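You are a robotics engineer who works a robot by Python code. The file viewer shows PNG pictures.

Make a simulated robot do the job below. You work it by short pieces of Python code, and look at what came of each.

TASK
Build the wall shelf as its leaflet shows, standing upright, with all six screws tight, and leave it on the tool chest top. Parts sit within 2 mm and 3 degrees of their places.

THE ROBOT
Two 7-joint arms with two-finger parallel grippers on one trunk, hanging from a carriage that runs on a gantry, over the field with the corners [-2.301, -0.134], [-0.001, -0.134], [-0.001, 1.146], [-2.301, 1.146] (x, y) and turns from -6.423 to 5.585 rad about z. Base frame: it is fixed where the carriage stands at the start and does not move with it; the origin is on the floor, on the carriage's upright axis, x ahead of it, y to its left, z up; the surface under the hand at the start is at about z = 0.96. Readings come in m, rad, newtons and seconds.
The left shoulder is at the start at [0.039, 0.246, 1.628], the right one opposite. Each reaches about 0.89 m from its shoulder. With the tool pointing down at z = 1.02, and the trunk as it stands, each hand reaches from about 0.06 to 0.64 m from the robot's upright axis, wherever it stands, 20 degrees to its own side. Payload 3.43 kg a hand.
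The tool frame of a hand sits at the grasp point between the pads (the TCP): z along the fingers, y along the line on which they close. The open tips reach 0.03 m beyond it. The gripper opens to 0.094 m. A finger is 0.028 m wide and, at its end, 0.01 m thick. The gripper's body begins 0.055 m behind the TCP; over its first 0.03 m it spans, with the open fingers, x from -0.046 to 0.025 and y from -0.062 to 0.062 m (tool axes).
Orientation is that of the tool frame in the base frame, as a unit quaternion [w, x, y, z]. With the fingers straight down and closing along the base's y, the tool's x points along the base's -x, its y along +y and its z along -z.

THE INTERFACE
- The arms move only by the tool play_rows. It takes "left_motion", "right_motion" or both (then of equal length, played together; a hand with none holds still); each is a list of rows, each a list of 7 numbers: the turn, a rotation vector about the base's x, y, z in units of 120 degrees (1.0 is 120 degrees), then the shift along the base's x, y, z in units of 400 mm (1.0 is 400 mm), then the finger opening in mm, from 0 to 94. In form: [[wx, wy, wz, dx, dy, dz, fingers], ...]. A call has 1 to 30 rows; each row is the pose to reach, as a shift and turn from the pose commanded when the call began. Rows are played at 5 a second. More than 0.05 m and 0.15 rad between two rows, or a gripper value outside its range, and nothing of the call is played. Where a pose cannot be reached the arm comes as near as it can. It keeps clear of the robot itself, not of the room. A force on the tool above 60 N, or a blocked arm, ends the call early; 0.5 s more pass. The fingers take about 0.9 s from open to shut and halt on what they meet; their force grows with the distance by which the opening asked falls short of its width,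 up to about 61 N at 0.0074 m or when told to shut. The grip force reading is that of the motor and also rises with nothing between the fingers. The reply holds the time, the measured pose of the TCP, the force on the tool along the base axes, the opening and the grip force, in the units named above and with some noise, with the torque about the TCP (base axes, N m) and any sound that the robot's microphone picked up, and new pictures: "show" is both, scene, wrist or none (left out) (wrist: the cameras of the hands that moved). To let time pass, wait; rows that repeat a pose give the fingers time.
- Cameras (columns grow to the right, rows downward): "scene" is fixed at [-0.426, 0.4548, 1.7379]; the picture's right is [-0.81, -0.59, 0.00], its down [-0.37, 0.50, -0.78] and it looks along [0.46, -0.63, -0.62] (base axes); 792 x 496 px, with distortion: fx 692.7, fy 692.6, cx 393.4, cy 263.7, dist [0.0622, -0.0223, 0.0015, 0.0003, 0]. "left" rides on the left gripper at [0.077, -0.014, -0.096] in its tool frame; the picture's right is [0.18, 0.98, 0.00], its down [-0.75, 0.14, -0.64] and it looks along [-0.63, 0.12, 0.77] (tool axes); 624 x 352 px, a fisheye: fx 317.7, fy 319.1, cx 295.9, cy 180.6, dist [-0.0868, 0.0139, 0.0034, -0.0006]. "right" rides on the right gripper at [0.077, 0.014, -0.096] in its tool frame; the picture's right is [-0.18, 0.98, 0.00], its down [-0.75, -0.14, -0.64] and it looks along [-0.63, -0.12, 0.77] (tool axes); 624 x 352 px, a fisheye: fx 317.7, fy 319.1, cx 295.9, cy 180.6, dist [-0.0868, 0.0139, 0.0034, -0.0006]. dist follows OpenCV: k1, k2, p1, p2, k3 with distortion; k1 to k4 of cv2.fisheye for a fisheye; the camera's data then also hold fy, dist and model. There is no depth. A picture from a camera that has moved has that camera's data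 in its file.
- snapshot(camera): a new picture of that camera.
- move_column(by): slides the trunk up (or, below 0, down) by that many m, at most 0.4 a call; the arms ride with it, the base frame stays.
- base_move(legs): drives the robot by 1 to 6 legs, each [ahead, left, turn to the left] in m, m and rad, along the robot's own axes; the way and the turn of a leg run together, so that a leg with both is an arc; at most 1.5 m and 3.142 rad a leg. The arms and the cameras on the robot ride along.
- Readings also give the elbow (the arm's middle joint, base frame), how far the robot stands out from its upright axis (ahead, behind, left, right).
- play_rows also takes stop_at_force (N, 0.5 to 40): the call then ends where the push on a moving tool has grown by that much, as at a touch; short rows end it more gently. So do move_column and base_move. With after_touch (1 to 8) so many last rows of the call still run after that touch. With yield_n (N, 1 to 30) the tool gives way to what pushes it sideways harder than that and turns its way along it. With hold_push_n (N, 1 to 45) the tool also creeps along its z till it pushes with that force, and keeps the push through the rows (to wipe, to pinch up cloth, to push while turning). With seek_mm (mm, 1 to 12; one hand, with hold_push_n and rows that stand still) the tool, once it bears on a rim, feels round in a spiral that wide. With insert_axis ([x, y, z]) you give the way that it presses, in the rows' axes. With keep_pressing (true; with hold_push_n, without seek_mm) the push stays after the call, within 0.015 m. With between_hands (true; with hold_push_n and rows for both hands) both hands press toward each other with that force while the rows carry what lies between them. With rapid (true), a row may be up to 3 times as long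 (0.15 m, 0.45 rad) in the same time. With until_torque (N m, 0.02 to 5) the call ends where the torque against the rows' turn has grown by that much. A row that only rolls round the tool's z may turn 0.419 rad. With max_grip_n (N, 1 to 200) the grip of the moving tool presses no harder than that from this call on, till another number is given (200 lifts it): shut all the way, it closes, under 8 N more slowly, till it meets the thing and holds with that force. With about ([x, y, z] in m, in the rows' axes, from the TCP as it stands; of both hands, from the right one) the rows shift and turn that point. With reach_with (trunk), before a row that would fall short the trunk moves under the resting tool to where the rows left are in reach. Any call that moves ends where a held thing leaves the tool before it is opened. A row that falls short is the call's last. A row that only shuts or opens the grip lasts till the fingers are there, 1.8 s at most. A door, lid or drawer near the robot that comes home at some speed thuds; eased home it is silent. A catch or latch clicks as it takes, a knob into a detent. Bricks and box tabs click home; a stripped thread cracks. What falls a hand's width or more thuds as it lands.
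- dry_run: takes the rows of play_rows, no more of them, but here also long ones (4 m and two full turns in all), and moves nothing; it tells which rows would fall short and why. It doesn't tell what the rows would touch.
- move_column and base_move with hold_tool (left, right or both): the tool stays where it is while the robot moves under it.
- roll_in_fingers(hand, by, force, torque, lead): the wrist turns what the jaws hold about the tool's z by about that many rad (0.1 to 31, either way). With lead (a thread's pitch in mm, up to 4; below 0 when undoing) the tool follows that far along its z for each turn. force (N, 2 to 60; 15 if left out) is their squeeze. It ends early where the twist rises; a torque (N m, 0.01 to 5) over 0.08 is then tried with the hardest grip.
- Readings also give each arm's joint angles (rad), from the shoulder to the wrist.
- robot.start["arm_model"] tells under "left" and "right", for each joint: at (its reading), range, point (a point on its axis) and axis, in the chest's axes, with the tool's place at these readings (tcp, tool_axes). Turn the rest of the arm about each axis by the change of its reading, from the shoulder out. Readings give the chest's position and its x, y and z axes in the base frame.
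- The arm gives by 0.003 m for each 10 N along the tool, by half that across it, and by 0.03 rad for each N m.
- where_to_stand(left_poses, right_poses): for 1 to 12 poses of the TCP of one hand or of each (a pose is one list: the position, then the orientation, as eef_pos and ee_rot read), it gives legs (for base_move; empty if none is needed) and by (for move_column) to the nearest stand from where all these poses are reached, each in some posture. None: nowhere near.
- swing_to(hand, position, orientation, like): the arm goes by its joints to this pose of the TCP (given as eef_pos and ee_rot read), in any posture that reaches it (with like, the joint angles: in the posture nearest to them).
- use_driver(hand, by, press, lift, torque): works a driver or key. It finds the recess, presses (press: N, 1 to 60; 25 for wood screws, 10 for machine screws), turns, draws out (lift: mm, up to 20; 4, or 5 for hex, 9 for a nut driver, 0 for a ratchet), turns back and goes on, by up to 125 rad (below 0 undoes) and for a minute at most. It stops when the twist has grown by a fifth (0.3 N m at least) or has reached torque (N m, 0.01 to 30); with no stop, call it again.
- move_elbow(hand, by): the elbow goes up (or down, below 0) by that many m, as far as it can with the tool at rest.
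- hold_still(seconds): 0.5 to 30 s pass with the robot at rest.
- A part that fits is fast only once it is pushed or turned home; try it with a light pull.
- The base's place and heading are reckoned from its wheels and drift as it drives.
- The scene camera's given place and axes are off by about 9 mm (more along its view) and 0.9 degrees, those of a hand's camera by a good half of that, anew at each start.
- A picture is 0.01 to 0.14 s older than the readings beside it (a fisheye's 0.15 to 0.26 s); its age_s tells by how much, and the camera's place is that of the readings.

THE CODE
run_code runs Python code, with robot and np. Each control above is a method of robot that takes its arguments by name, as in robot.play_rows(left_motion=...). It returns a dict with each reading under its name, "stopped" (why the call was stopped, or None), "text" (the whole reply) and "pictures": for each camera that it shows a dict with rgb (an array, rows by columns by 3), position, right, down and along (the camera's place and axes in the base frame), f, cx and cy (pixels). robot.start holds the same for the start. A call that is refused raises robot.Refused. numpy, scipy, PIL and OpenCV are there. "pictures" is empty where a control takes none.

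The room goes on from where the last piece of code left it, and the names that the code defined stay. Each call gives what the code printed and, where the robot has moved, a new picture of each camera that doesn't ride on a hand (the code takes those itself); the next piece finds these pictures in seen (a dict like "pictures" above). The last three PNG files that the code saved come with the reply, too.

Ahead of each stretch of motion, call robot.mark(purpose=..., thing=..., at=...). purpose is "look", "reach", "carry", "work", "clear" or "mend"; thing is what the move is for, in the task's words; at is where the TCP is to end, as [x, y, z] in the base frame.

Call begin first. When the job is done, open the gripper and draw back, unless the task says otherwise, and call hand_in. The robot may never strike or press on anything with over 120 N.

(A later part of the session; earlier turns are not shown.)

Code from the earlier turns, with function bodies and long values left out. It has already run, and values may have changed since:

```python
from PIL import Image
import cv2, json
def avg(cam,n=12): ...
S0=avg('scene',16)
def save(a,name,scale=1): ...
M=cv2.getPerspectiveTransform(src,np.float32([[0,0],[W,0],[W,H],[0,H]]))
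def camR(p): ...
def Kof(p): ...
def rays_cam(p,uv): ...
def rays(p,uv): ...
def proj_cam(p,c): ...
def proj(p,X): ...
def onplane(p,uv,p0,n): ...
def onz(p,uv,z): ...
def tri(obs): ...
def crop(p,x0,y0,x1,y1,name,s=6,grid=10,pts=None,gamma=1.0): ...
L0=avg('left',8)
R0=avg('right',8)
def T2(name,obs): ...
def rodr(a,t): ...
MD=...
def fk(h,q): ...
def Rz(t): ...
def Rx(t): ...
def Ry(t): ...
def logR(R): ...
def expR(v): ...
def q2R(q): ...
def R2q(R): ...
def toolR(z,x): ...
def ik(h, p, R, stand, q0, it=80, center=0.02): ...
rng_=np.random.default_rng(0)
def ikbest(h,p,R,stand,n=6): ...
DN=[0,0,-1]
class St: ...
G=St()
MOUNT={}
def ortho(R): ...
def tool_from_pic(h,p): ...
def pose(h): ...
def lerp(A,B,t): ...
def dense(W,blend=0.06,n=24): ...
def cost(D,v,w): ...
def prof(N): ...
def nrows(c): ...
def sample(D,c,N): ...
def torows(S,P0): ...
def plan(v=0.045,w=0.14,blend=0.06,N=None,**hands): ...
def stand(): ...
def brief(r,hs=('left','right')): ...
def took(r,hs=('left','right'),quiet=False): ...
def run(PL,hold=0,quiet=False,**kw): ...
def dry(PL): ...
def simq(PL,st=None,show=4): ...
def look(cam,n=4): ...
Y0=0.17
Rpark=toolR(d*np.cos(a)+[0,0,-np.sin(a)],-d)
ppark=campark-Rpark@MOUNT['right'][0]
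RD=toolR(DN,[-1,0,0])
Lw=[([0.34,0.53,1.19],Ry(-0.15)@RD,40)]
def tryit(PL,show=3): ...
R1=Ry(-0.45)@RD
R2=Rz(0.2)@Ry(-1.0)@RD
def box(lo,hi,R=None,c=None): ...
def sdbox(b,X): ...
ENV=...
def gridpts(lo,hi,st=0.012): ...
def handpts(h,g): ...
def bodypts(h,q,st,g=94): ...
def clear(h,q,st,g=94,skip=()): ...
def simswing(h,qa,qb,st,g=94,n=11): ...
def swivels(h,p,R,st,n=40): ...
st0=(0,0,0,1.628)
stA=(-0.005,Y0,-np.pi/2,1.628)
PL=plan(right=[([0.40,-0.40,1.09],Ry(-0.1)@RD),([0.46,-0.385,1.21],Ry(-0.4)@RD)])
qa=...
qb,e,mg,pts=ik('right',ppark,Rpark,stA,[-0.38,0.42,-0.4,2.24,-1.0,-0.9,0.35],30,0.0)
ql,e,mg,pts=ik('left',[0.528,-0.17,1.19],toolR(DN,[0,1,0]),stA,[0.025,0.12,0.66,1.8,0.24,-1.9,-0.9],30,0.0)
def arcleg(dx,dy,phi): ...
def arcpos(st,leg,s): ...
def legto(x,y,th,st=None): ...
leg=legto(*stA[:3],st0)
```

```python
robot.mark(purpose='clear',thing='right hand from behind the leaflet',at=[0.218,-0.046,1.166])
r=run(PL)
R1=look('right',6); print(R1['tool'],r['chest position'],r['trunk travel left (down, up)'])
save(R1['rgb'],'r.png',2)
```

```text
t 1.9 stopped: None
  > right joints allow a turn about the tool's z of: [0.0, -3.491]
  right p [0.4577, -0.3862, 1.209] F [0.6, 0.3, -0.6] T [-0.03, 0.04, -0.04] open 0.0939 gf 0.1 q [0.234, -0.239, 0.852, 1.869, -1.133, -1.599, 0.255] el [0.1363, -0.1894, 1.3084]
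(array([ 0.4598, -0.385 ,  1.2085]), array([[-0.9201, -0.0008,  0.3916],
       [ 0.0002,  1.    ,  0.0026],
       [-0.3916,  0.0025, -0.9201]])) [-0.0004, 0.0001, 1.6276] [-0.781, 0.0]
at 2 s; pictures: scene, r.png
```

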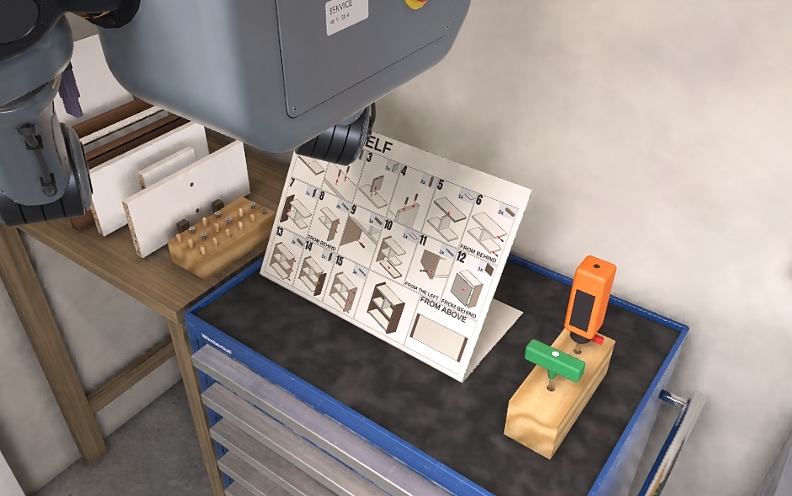

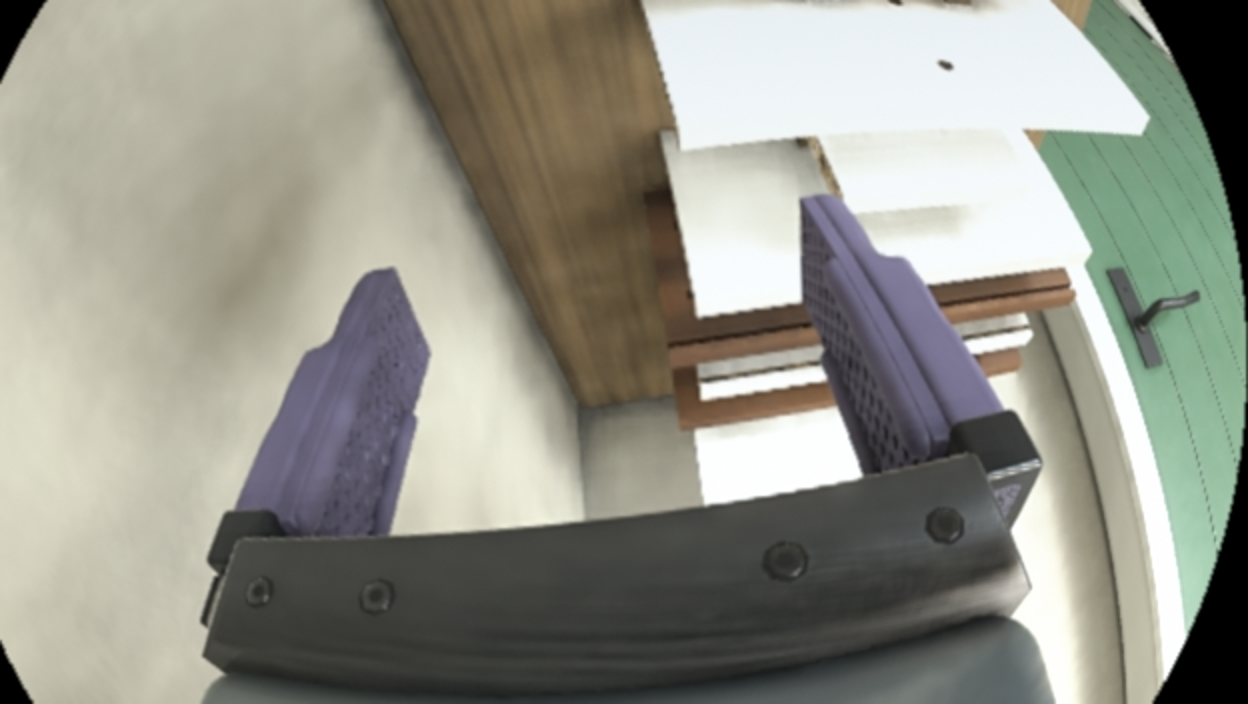

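```python
def fl(a): return [float(x) for x in a]
def swing(h,q,st=None):
    st=st or stand(); t,R,_,_=fk(h,q); Rb=Rz(st[2]); p=Rb@t+[st[0],st[1],st[3]]
    return took(robot.swing_to(hand=h,position=fl(p),orientation=R2q(Rb@R),like=fl(q)),[h])
qb,e,mg,pts=ik('right',ppark+[0,0.01,0.02],Rpark,stA,qb,30,0.0)
simswing('right',G.r['right_joint angles'],qb,st0,n=8)
r=swing('right',qb,st0); print(qb)
R2=look('right',6); save(R2['rgb'],'r.png',2)
```

```text
0.0 [ 0.459 -0.385  1.208] wall 0.036
  0.1 [ 0.473 -0.375  1.231] wall 0.044
  0.3 [ 0.479 -0.342  1.242] leaf 0.048
  0.4 [ 0.47  -0.291  1.241] leaf 0.031
  0.6 [ 0.441 -0.229  1.229] leaf 0.022
  0.7 [ 0.388 -0.162  1.21 ] leaf 0.026
  0.9 [ 0.309 -0.098  1.192] leaf 0.043
  1.0 [ 0.208 -0.046  1.186] wall 0.062
t 4.6 stopped: None
  right p [0.2075, -0.0463, 1.1848] F [-0.3, -0.1, 0.1] T [0.0, -0.01, -0.03] open 0.0939 gf 0.0 q [-0.401, 0.464, -0.419, 2.307, -1.045, -0.899, 0.45] el [-0.0547, -0.3859, 1.333]
[-0.4179  0.4425 -0.3979  2.3086 -1.0617 -0.9063  0.4404]
at 5 s; pictures: scene, r.png
```

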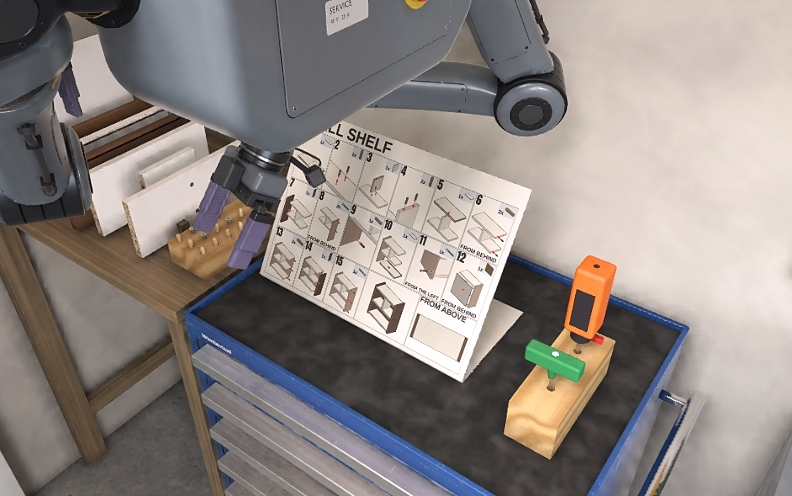

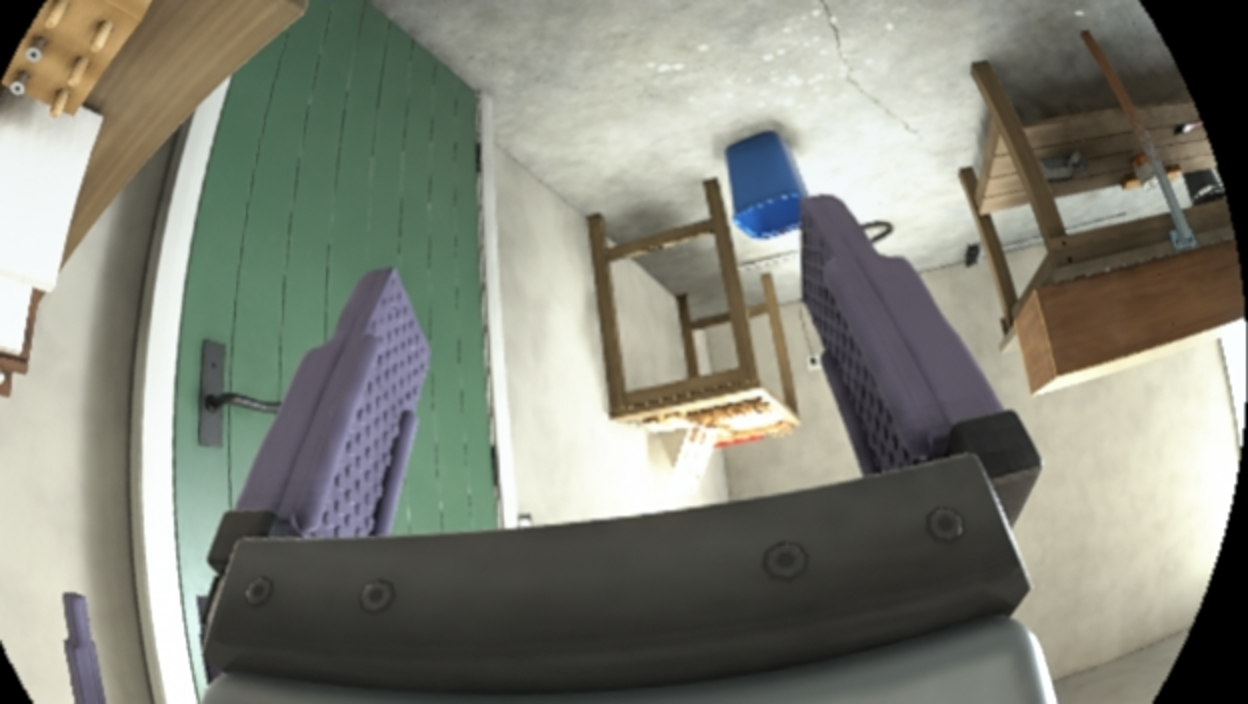

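```python
S1=look('scene',8); S1['rtool']=R2['tool']
robot.mark(purpose='reach',thing='middle shelf board',at=[0.528,-0.21,1.07])
r=swing('left',ql,st0)
def drive(legs,**kw):
    r=took(robot.base_move(legs=legs,**kw)); G.epoch+=1; print(r['robot x, y, heading'],r['chest position'],r['chest axes']); return r
r=drive([leg])
L3=look('left',6); R3=look('right',6); print(L3['tool'],R3['tool'])
save(L3['rgb'],'l.png',2); save(R3['rgb'],'r.png',2)
```

```text
t 5.6 stopped: stopped (left hand): the arm was blocked (arm near the robot's body); the commanded pose is now the measured one
  > stops so far: 1
  > stopped (left hand): the arm was blocked (arm near the robot's body); the commanded pose is now the measured one
  left p [0.5394, 0.0003, 1.2799] F [-0.8, 0.9, 0.0] T [-0.02, 0.03, 0.0] open 0.0939 gf 0.0 q [0.538, -0.211, -0.463, 1.395, 0.19, -1.95, 0.311] el [0.2306, 0.1631, 1.3577]
t 9.8 stopped: None
  > stops so far: 1
  left p [0.0163, -0.3719, 1.2808] F [-0.1, -0.7, 0.5] T [0.0, 0.01, -0.02] open 0.0939 gf 0.0 q [0.538, -0.211, -0.463, 1.395, 0.19, -1.95, 0.311] el [0.1634, -0.058, 1.3594]
  right p [-0.0434, -0.0433, 1.1843] F [0.4, 0.0, 0.8] T [0.02, 0.0, -0.03] open 0.0939 gf 0.1 q [-0.401, 0.463, -0.417, 2.306, -1.047, -0.897, 0.45] el [-0.395, 0.2052, 1.3353]
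[-0.007, 0.169, -1.523] [-0.0068, 0.1681, 1.6276] [[0.042, -0.9991, -0.0001], [0.9991, 0.042, -0.0001], [0.0001, -0.0001, 1.0]]
(array([ 0.0152, -0.3721,  1.2789]), array([[-0.0278,  0.9995, -0.014 ],
       [ 0.9995,  0.0276, -0.0172],
       [-0.0168, -0.0144, -0.9998]])) (array([-0.0442, -0.0433,  1.1846]), array([[-0.7932,  0.249 ,  0.5557],
       [ 0.2043,  0.9685, -0.1423],
       [-0.5736,  0.0007, -0.8191]]))
at 10 s; pictures: scene, l.png, r.png
```

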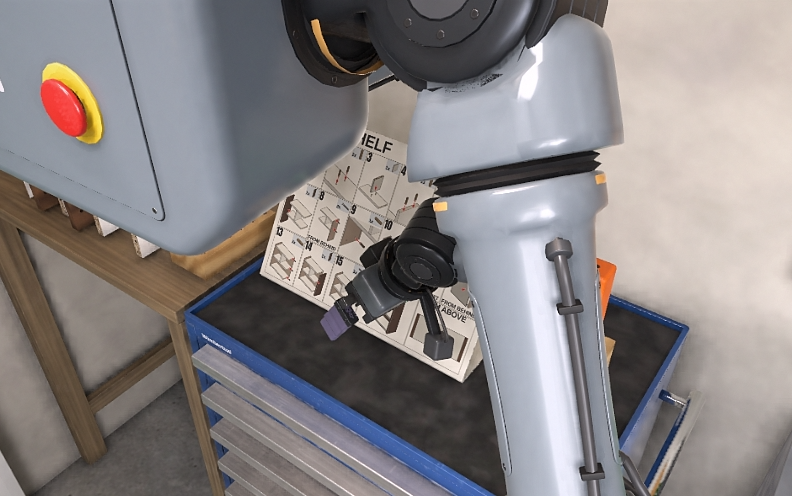

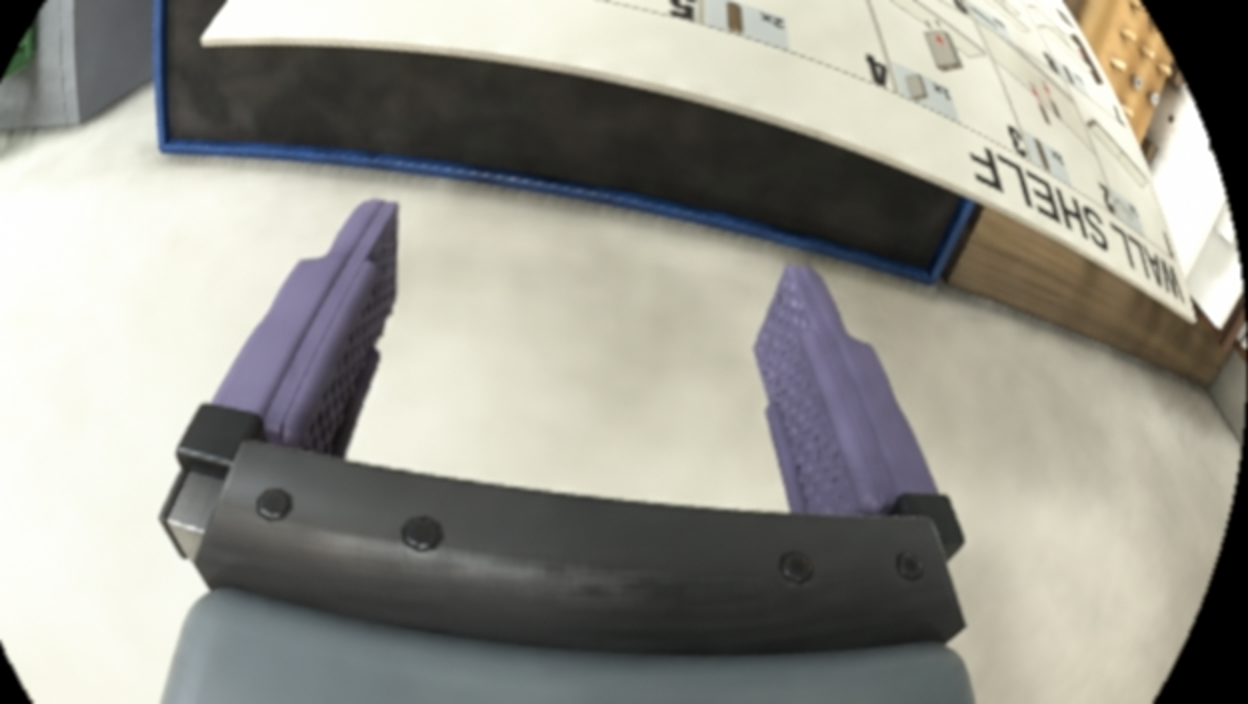

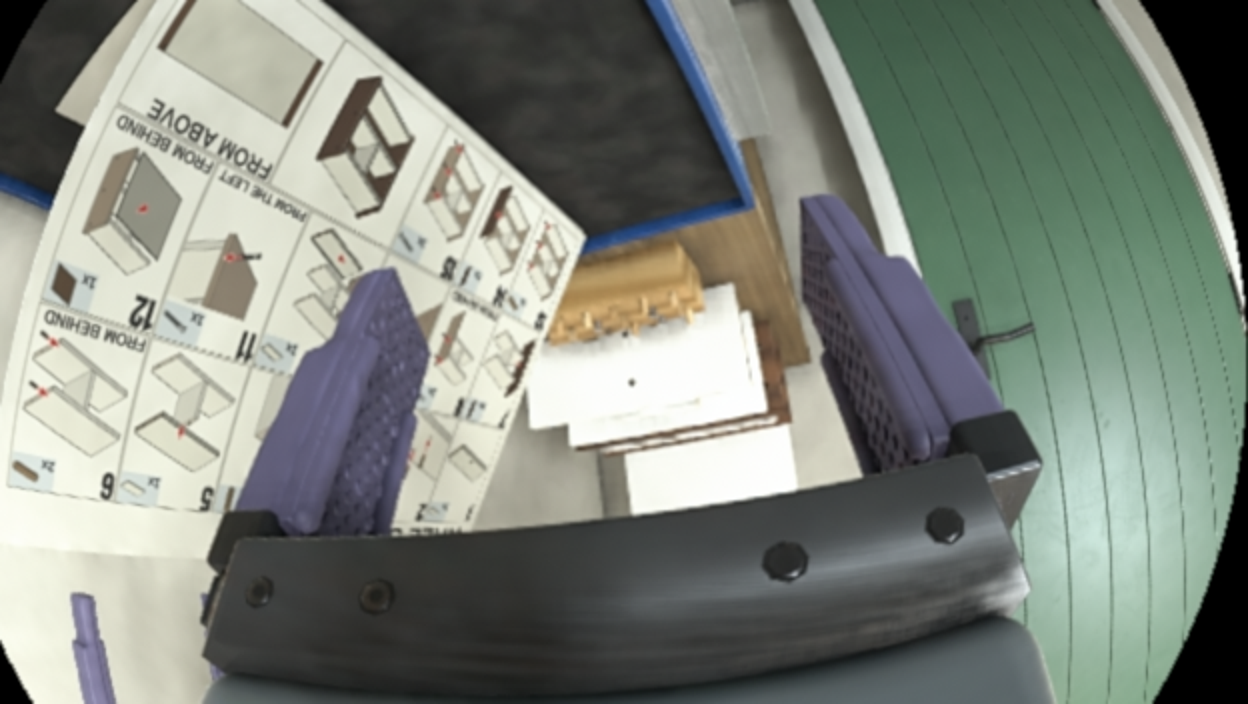

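```python
def stand():
    c=G.r['chest position']; ax=G.r['chest axes'][0]; t=np.arctan2(ax[1],ax[0]); h=G.r['robot x, y, heading'][2]; t+=2*np.pi*np.round((h-t)/(2*np.pi)); return (c[0],c[1],t,c[2])
class Halt(Exception): pass
def ok(r):
    if r['stopped']: raise Halt(r['stopped'])
    return r
def simq(PL,st=None,show=4,q0=None,skip=()):
    st=st or stand(); out={}
    for h,(P0,S) in PL.items():
        q=np.array(G.r[h+'_joint angles'] if q0 is None else q0[h]); print(h)
        for i,s in enumerate(S):
            q,e,mg,pts=ik(h,s[0],s[1],st,q,12,0.0); k,d,_=clear(h,q,st,s[2],skip)
            if i%show==show-1 or i==len(S)-1 or e>0.003: print(' ',i,s[0].round(3),'e%.3f mg%.2f'%(e,mg),q.round(2),'el',pts[3].round(2),k,'%.3f'%d)
        out[h]=q
    return out
RY=toolR(DN,[0,1,0])
print(stand())
PL=plan(left=[([0.25,-0.40,1.28],RY),([0.50,-0.33,1.27],RY),([0.53,-0.16,1.18],RY,40)])
tryit(PL)
```

```text
(-0.0068, 0.1681, np.float64(-1.528783229320564), 1.6276)
left
  2 [ 0.112 -0.384  1.279] e0.000 mg0.02 [ 0.51 -0.11 -0.3   1.48  0.14 -1.99  0.16] el [ 0.2  -0.05  1.35] leaf 0.052
  5 [ 0.245 -0.394  1.279] e0.000 mg0.00 [ 0.51  0.   -0.06  1.5   0.08 -2.   -0.06] el [ 0.25 -0.05  1.35] wall 0.046
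  8 [ 0.375 -0.365  1.275] e0.001 mg0.00 [ 0.46  0.11  0.18  1.54  0.03 -2.01 -0.28] el [ 0.29 -0.04  1.34] leaf 0.037
  11 [ 0.494 -0.314  1.26 ] e0.000 mg0.03 [ 0.41  0.19  0.44  1.53 -0.02 -1.98 -0.5 ] el [ 0.32 -0.01  1.34] leaf 0.108
  14 [ 0.523 -0.199  1.201] e0.000 mg0.09 [ 0.15  0.09  0.67  1.74 -0.05 -1.91 -0.67] el [0.3  0.07 1.3 ] rack 0.071
  16 [ 0.53 -0.16  1.18] e0.000 mg0.14 [ 0.08  0.05  0.75  1.78 -0.06 -1.87 -0.73] el [0.28 0.09 1.29] rack 0.050
17 rows; dry: left hand would fall short: row 3, 4, 5, 6, 7, 8, 9, 10, 11, 12, 13, 14, 15, 16, 17 (row 3: the arm would meet the robot's body; short by 0.02 m and 0.0 rad; another posture of the arm reaches the last pose; with reach_with the robot looks for a place from which the rows are in reach)
at 10 s; pictures: scene
```

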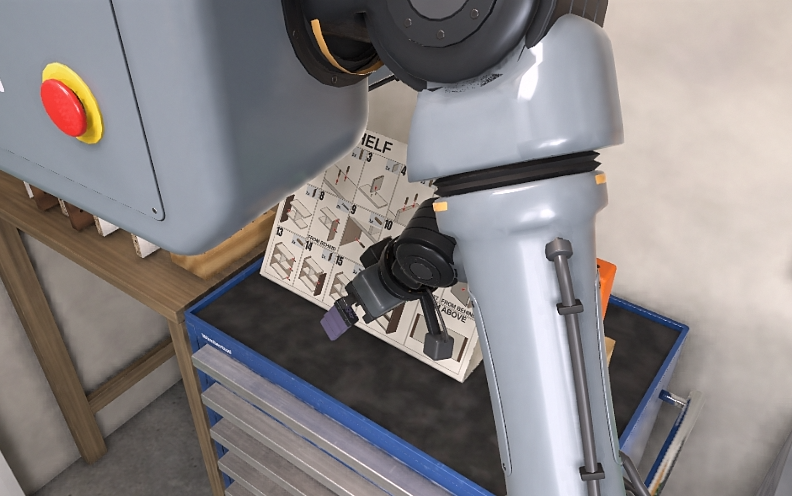

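```python
def camgap(h,q):
    t,R,pts,_=fk(h,q); c=t+R@(MOUNT[h][0]+[0.008,0,-0.01]); a,b=pts[3],pts[4]; s=np.clip((c-a)@(b-a)/((b-a)@(b-a)),0,1); return np.linalg.norm(a+s*(b-a)-c)
print(camgap('left',G.r['left_joint angles']),camgap('left',robot.start['left_joint angles']),camgap('right',[0.05,-0.15,0.5,1.85,-0.6,-1.8,0.08]))
def simq(PL,st=None,show=4,q0=None,skip=()):
    st=st or stand(); out={}
    for h,(P0,S) in PL.items():
        q=np.array(G.r[h+'_joint angles'] if q0 is None else q0[h]); print(h)
        for i,s in enumerate(S):
            q,e,mg,pts=ik(h,s[0],s[1],st,q,12,0.0); k,d,_=clear(h,q,st,s[2],skip)
            if i%show==show-1 or i==len(S)-1 or e>0.003: print(' ',i,s[0].round(3),'e%.3f mg%.2f'%(e,mg),q.round(2),'el',pts[3].round(2),k,'%.3f'%d,'cg%.3f'%camgap(h,q))
        out[h]=q
    return out
PL=plan(left=[([0.12,-0.385,1.29],Rx(-0.3)@RY),([0.30,-0.39,1.29],Rx(-0.35)@RY),([0.50,-0.33,1.26],Rx(-0.3)@RY),([0.53,-0.17,1.165],RY,40)])
tryit(PL)
```

```text
0.06693882503319509 0.06708321324194366 0.06593966216049477
left
  2 [ 0.112 -0.383  1.288] e0.000 mg0.18 [ 0.41 -0.03 -0.39  1.67  0.15 -1.83  0.21] el [ 0.22 -0.02  1.33] leaf 0.062 cg0.071
  5 [ 0.244 -0.388  1.29 ] e0.000 mg0.25 [ 0.32  0.01 -0.06  1.77  0.1  -1.76 -0.07] el [0.25 0.   1.32] leaf 0.069 cg0.069
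  8 [ 0.374 -0.368  1.279] e0.000 mg0.25 [ 0.32 -0.01  0.3   1.76  0.03 -1.75 -0.37] el [0.25 0.   1.32] leaf 0.046 cg0.071
  11 [ 0.492 -0.318  1.252] e0.000 mg0.24 [ 0.35  0.03  0.61  1.68 -0.03 -1.77 -0.62] el [0.28 0.   1.32] leaf 0.103 cg0.078
  14 [ 0.523 -0.208  1.187] e0.000 mg0.18 [ 0.16  0.05  0.71  1.73 -0.06 -1.83 -0.69] el [0.28 0.06 1.3 ] rack 0.056 cg0.078
  16 [ 0.53  -0.17   1.165] e0.000 mg0.18 [ 0.09  0.05  0.74  1.73 -0.08 -1.83 -0.71] el [0.28 0.09 1.29] rack 0.035 cg0.078
17 rows; dry: every row is in reach
at 10 s; pictures: scene
```

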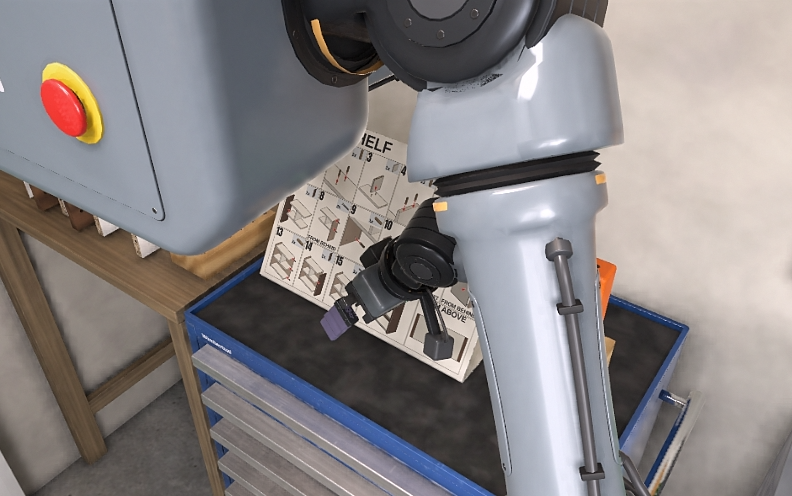

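```python
robot.mark(purpose='reach',thing='middle shelf board',at=[0.528,-0.21,1.07])
PL=plan(left=[([0.12,-0.385,1.29],Rx(-0.33)@RY),([0.30,-0.39,1.29],Rx(-0.38)@RY),([0.50,-0.32,1.26],Rx(-0.3)@RY),([0.528,-0.15,1.165],RY,40)])
r=ok(run(PL))
L4=look('left',8); print(L4['tool']); save(L4['rgb'],'l.png',2.5)
```

```text
t 13.9 stopped: None
  > left joints allow a turn about the tool's z of: [2.967, -0.175]
  > stops so far: 1
  left p [0.5258, -0.1513, 1.1672] F [0.3, -0.1, 0.3] T [0.02, 0.01, 0.0] open 0.0397 gf 0.0 q [0.052, 0.021, 0.766, 1.785, -0.094, -1.833, -0.719] el [0.2716, 0.1005, 1.2911]
(array([ 0.5256, -0.15  ,  1.167 ]), array([[-0.0004,  1.    ,  0.0048],
       [ 1.    ,  0.0004, -0.0015],
       [-0.0015,  0.0048, -1.    ]]))
at 14 s; pictures: scene, l.png
```

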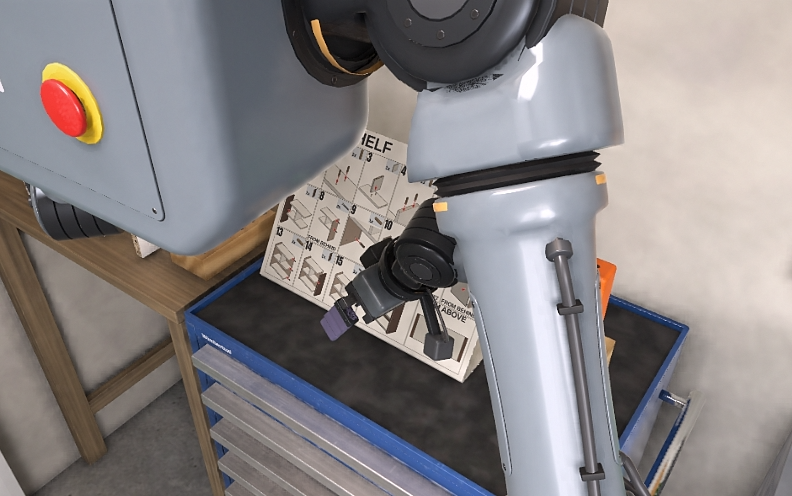

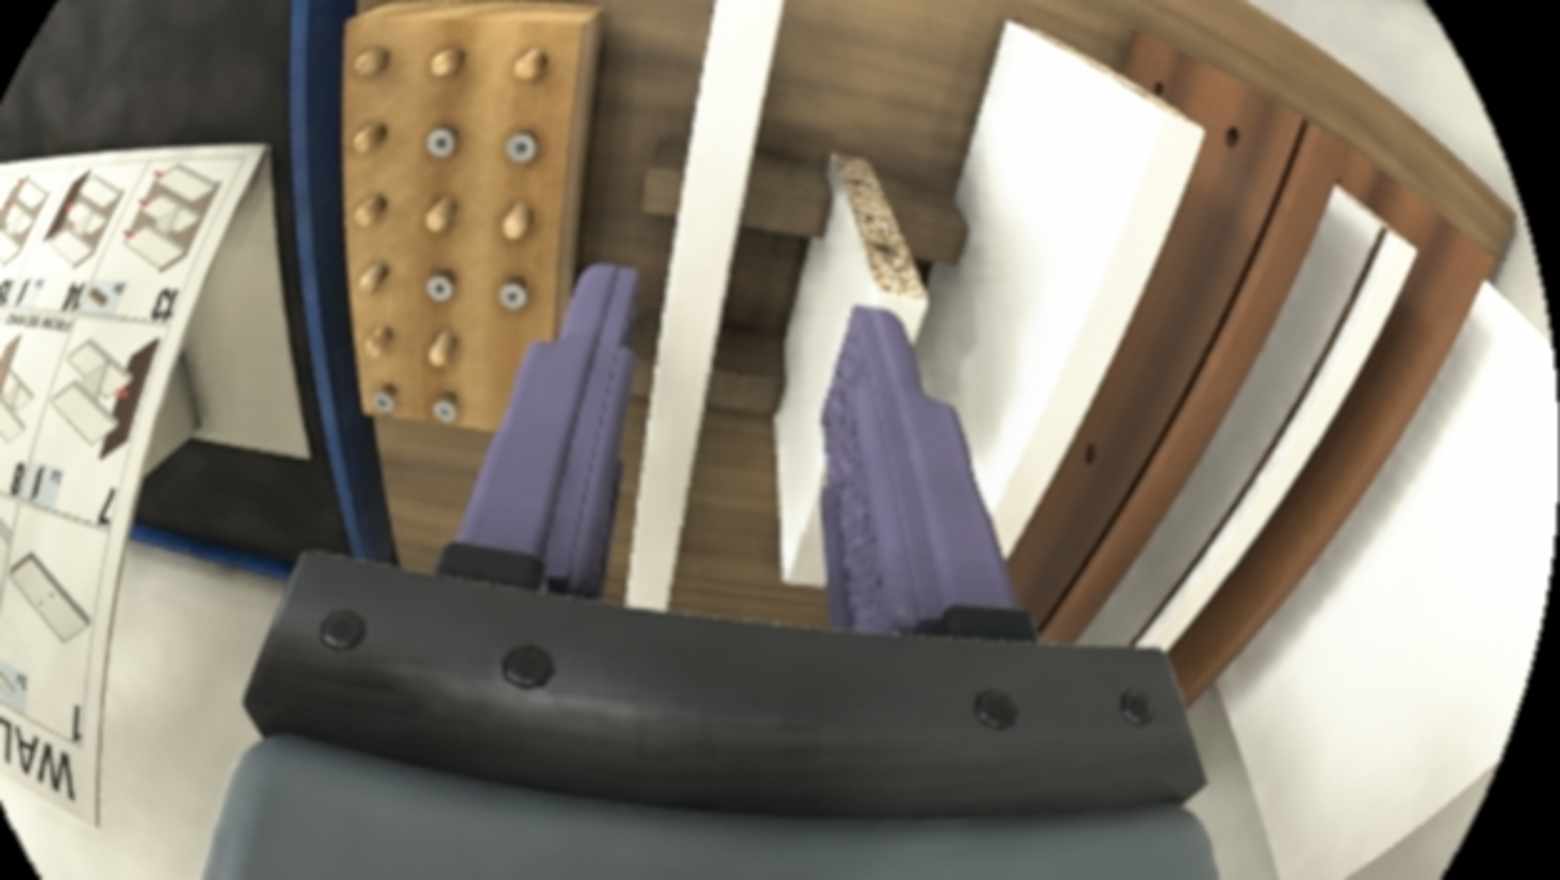

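```python
def tiles(items,name,s=10,r=14,cols=6,gamma=1.0):
    ims=[]
    for p,uv,lab in items:
        u,v=uv; a=np.clip(p['rgb'],0,255).astype(np.float32)
        if gamma!=1: a=255*(a/255)**gamma
        Mx=np.float32([[s,0,(r-u)*s],[0,s,(r-v)*s]]); im=np.clip(cv2.warpAffine(a,Mx,(2*r*s,2*r*s),flags=cv2.INTER_CUBIC),0,255).astype(np.uint8).copy(); c=r*s
        for k in range(-r+2,r,2):
            L_=8 if k%4==0 else 4
            cv2.line(im,(c+k*s,0),(c+k*s,L_),(255,0,0),1); cv2.line(im,(0,c+k*s),(L_,c+k*s),(255,0,0),1)
        for dx,dy in((1,0),(-1,0),(0,1),(0,-1)): cv2.line(im,(c+dx*4,c+dy*4),(c+dx*14,c+dy*14),(0,255,0),1)
        cv2.putText(im,'%s %.1f,%.1f'%(lab,u,v),(12,2*c-6),0,0.45,(255,0,255),1,cv2.LINE_AA); im[-1]=255; im[:,-1]=255; ims.append(im)
    while len(ims)%cols: ims.append(ims[0]*0)
    Image.fromarray(np.vstack([np.hstack(ims[i:i+cols]) for i in range(0,len(ims),cols)])).save(name)
def gray(p): return np.clip(p['rgb'],0,255).astype(np.float32).mean(2)
def blob(p,uv,rad=2.5,dark=True,it=6,frac=0.5):
    g=gray(p); u,v=uv; s=6; R_=int(np.ceil(rad*s))
    yy,xx=np.mgrid[-R_:R_+1,-R_:R_+1]/s; m=np.hypot(xx,yy)<=rad
    for i in range(it):
        a=cv2.remap(g,(xx+u).astype(np.float32),(yy+v).astype(np.float32),cv2.INTER_CUBIC); a=-a if dark else a
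        hi=a[m].max(); lo=np.percentile(a[m],20); w=np.clip(a-(lo+frac*(hi-lo)),0,None)*m
        u+=(w*xx).sum()/w.sum(); v+=(w*yy).sum()/w.sum()
    return np.array([u,v])
PIC={'S0':S0,'L0':L0,'R0':R0,'R1':R1,'R2':R2,'S1':S1,'L3':L3,'R3':R3,'L4':L4}
OBS={}
def ob(pic,name,uv,sig=0.5,b=None,dark=True):
    uv=blob(PIC[pic],uv,b,dark) if b else np.array(uv,float); OBS[(pic,name)]=(uv,sig)
def showobs(pics,name,**k): tiles([(PIC[p],uv,p+' '+n) for (p,n),(uv,s) in OBS.items() if p in pics],name,**k)
for n,uv in dict(sb1=(176.5,57),sc1=(208,58.5),sb3=(176,115),sc3=(205,118),sa5=(153.5,159.5),sb5=(177.5,163.5)).items(): ob('L4',n,uv,0.25,2.5)
for n,uv in dict(sa5=(540,196),sb5=(522.5,236.5),sb3=(584,214.5),sc3=(567,244.5),sc1=(608,225)).items(): ob('R0',n,uv,0.3,2.2)
for n,uv in dict(sc1=(191.5,228),sb1=(203,234.5),sc3=(217,212.5),sb3=(228,218.5),sb5=(252,203.5),sa5=(263.5,209)).items(): ob('S0',n,uv,0.3,1.4)
ob('R2','sb1',(17,26),0.4,1.8); ob('R2','sc1',(8.5,43.5),0.4,1.8)
ob('S0','mh_up',(191.5,184),0.25,3.5); ob('S0','mh_lo',(197,210),0.25,3.5); ob('R0','mh_up',(550.5,327.7),0.25,6); ob('R0','mh_lo',(529.5,271.3),0.25,6)
ob('R1','mh_up',(472.5,32),0.25,5); ob('R3','mh_up',(315.5,191),0.25,3); ob('R3','mh_lo',(312,167),0.4,2.5)
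ob('L0','s4a',(220,118),0.3,3); ob('L0','s4b',(211,139),0.3,3.5); ob('L0','s4c',(120,128),0.3,3.5); ob('L0','s4d',(56,123),0.3,3)
ob('L4','s4a',(463,35),0.3,3.5); ob('L4','s4b',(492.5,54),0.3,4); ob('L4','s4c',(436,181.5),0.3,4)
showobs(PIC.keys(),'a.png',s=8,r=12,cols=8)
crop(R3,0,0,420,290,'b.png',4,20)
crop(L3,60,0,624,200,'c.png',3,20)
```

```text
at 14 s; pictures: a.png, b.png, c.png
```

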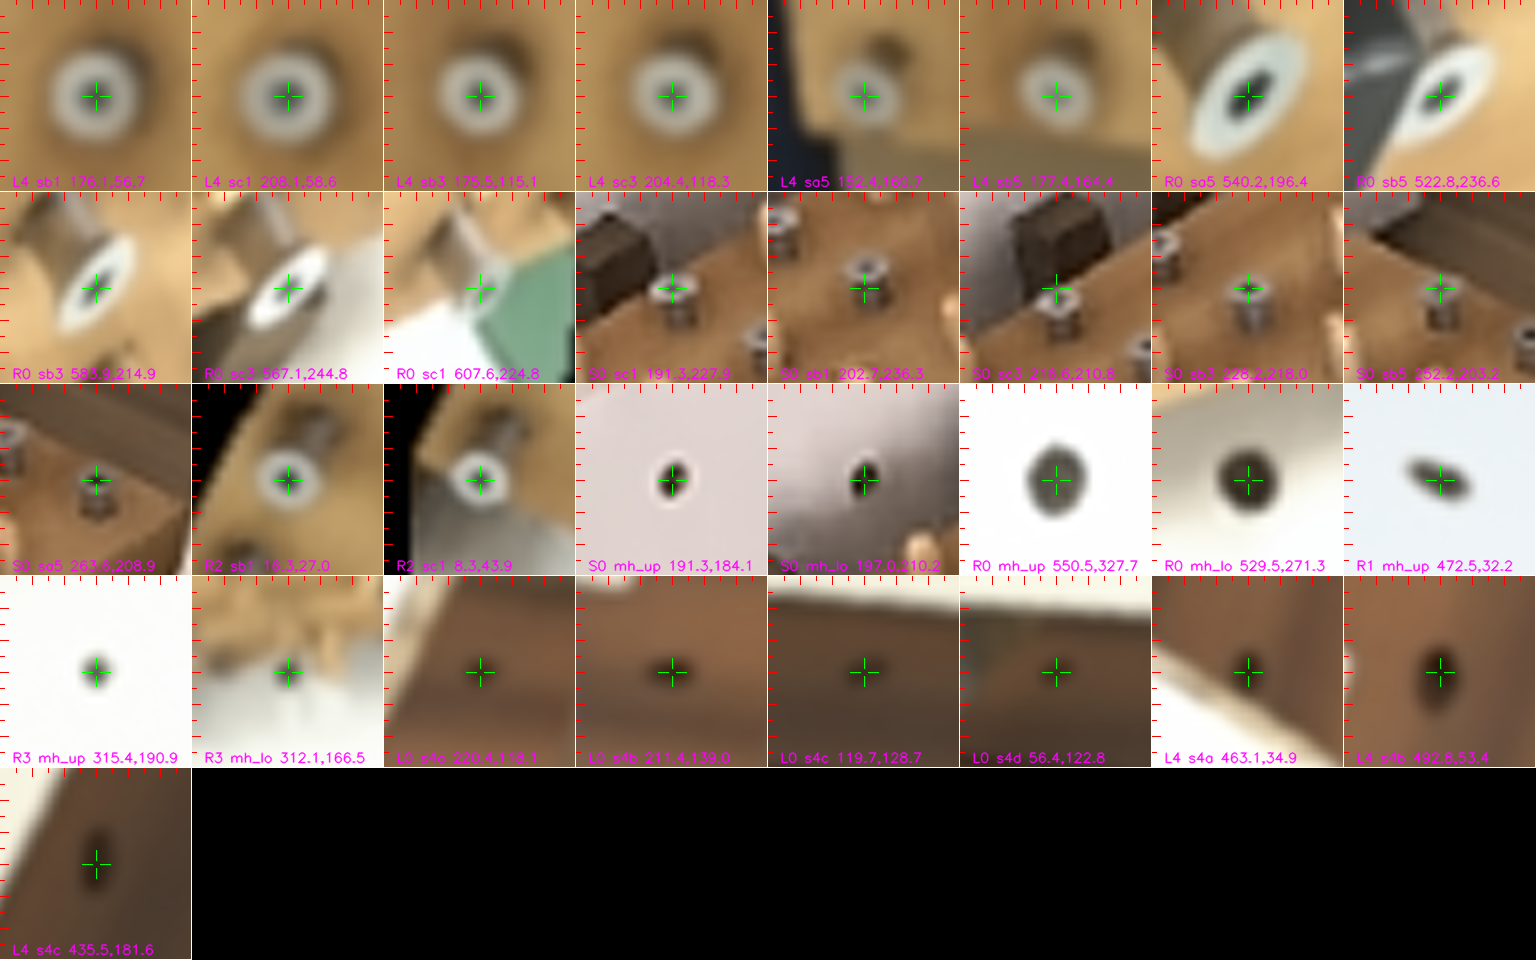

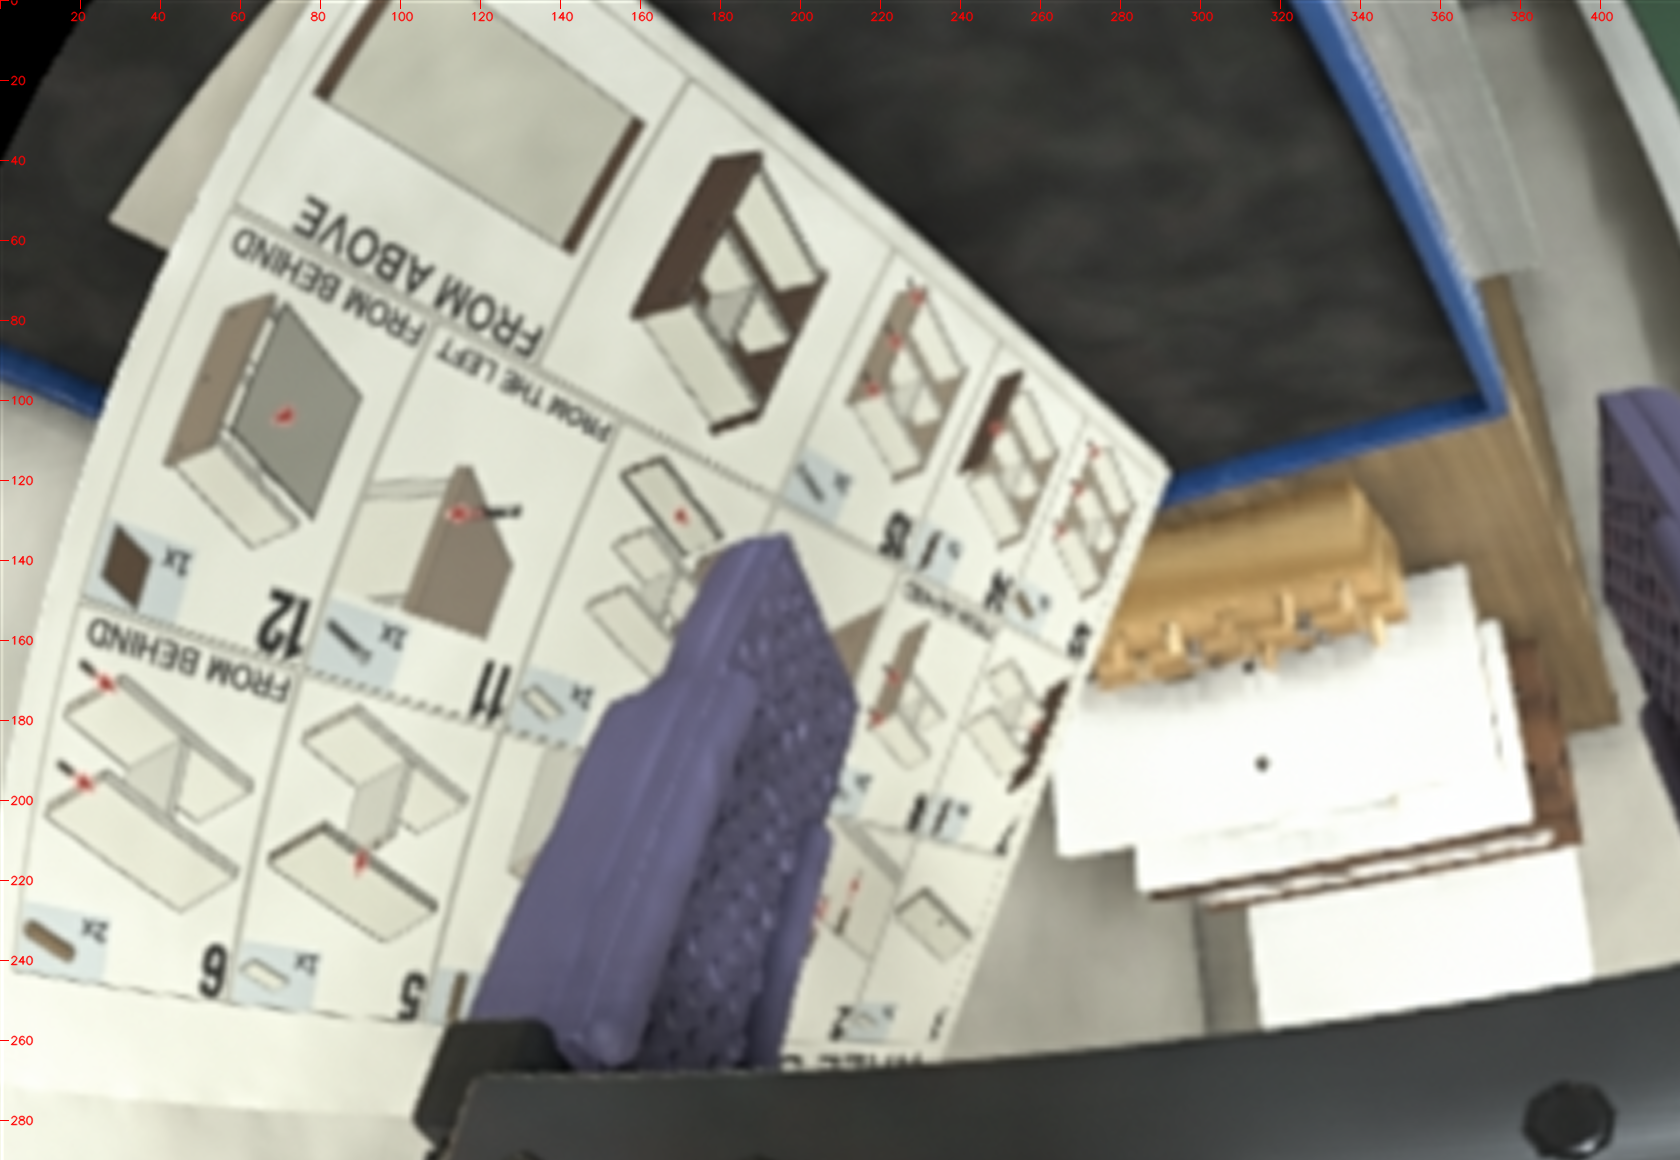

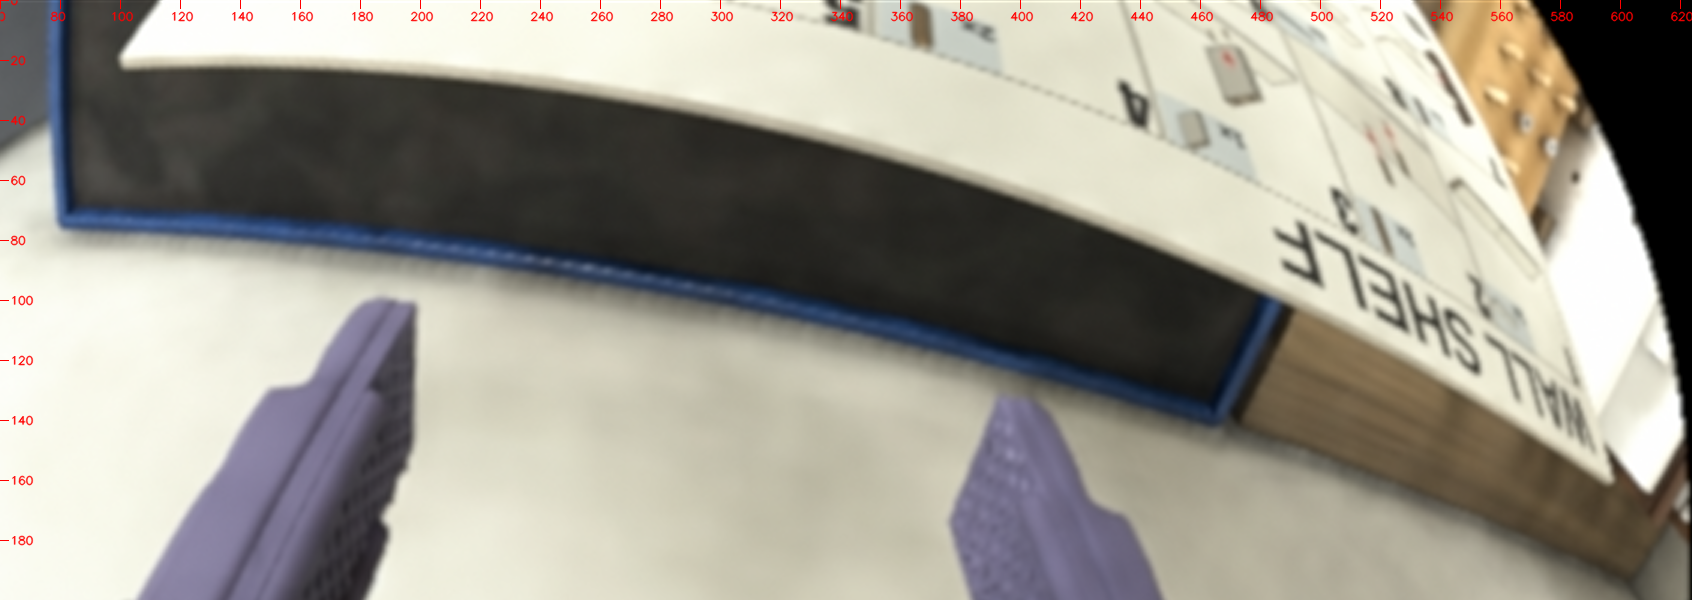

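```python
ob('S0','sb1',(202.9,234.0),0.4); ob('S0','sc3',(216.8,212.3),0.4); ob('L4','sa5',(153.0,160.4),0.4)
old=set(OBS)
for n,uv in dict(lf_bl=(292.5,118),rim_fl=(376.5,102.5),lf_base=(27.5,54.5),m_pb=(366,141),g1=(172,20),g2=(223,64),g3=(58.5,52),g4=(135,93),g5=(195,126),g6=(108,81),g7=(155,107),g8=(76,166),g9=(125.5,183),g10=(20,151),g11=(57,250),b3_pt=(383,205.5),b3_mt=(284,222.5),m_mt=(265,214)).items(): ob('R3',n,uv,0.6)
Mi=np.linalg.inv(M)
for n,xy in dict(g1=(1322,1313),g2=(893,1315),g3=(1757,928),g4=(1325,930),g5=(893,930),g6=(1470,930),g7=(1181,930),g8=(1470,534),g9=(1181,535),g10=(1757,533),g11=(1470,138),g12=(1181,139),g13=(893,140)).items(): ob('S0',n,cv2.perspectiveTransform(np.float32([[xy]]),Mi)[0,0],0.6)
for n,uv in dict(lf_bl=(259.3,273.3),rim_fl=(184,313),lf_base=(522.7,312),m_pb=(142.3,257.8),lf_tr=(531.5,189.5),rim_br=(688.5,327),lf_br=(462,382),b3_pb=(104,236),m_mb=(249.5,193)).items(): ob('S0',n,uv,0.6)
for n,uv in dict(lf_tr=(101,20),lf_tl=(597,161),rim_br=(80,75),rim_bl=(467,142),g12=(350,11),g13=(446,48)).items(): ob('L3',n,uv,0.6)
ob('L3','sb3',(568,40.5),0.5,1.3); ob('L3','sc3',(577,49),0.5); ob('L3','mh_lo',(585,58.5),0.3,3)
for n,uv in dict(lf_bl=(106,58),lf_tl=(40,330),b3_pb=(403,8.5),b3_pt=(481,51.5),b4_pb=(454,13),b5_pt=(566,99),d_pt=(371,120)).items(): ob('L4',n,uv,0.6)
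for n,uv in dict(b3_pb=(229,74),b3_pt=(206,128),b4_pb=(236,108),b5_pt=(206.5,201.5),d_pt=(148,73),b3_mt=(37,113),m_mt=(32,37.5),m_pt=(216,28)).items(): ob('L0',n,uv,0.6)
for n,uv in dict(m_mt=(341,75),m_pt=(572,66.5),b3_mt=(350,158),b3_pt=(541,133),b5_pt=(515,171)).items(): ob('R1',n,uv,0.7)
ob('R0','rim_bl',(113,117),0.8)
tiles([(PIC[p],uv,p+' '+n) for (p,n),(uv,s) in OBS.items() if (p,n) not in old and not(p=='S0' and n[0]=='g')],'a.png',s=9,r=10,cols=10)
```

```text
at 14 s; pictures: a.png
```

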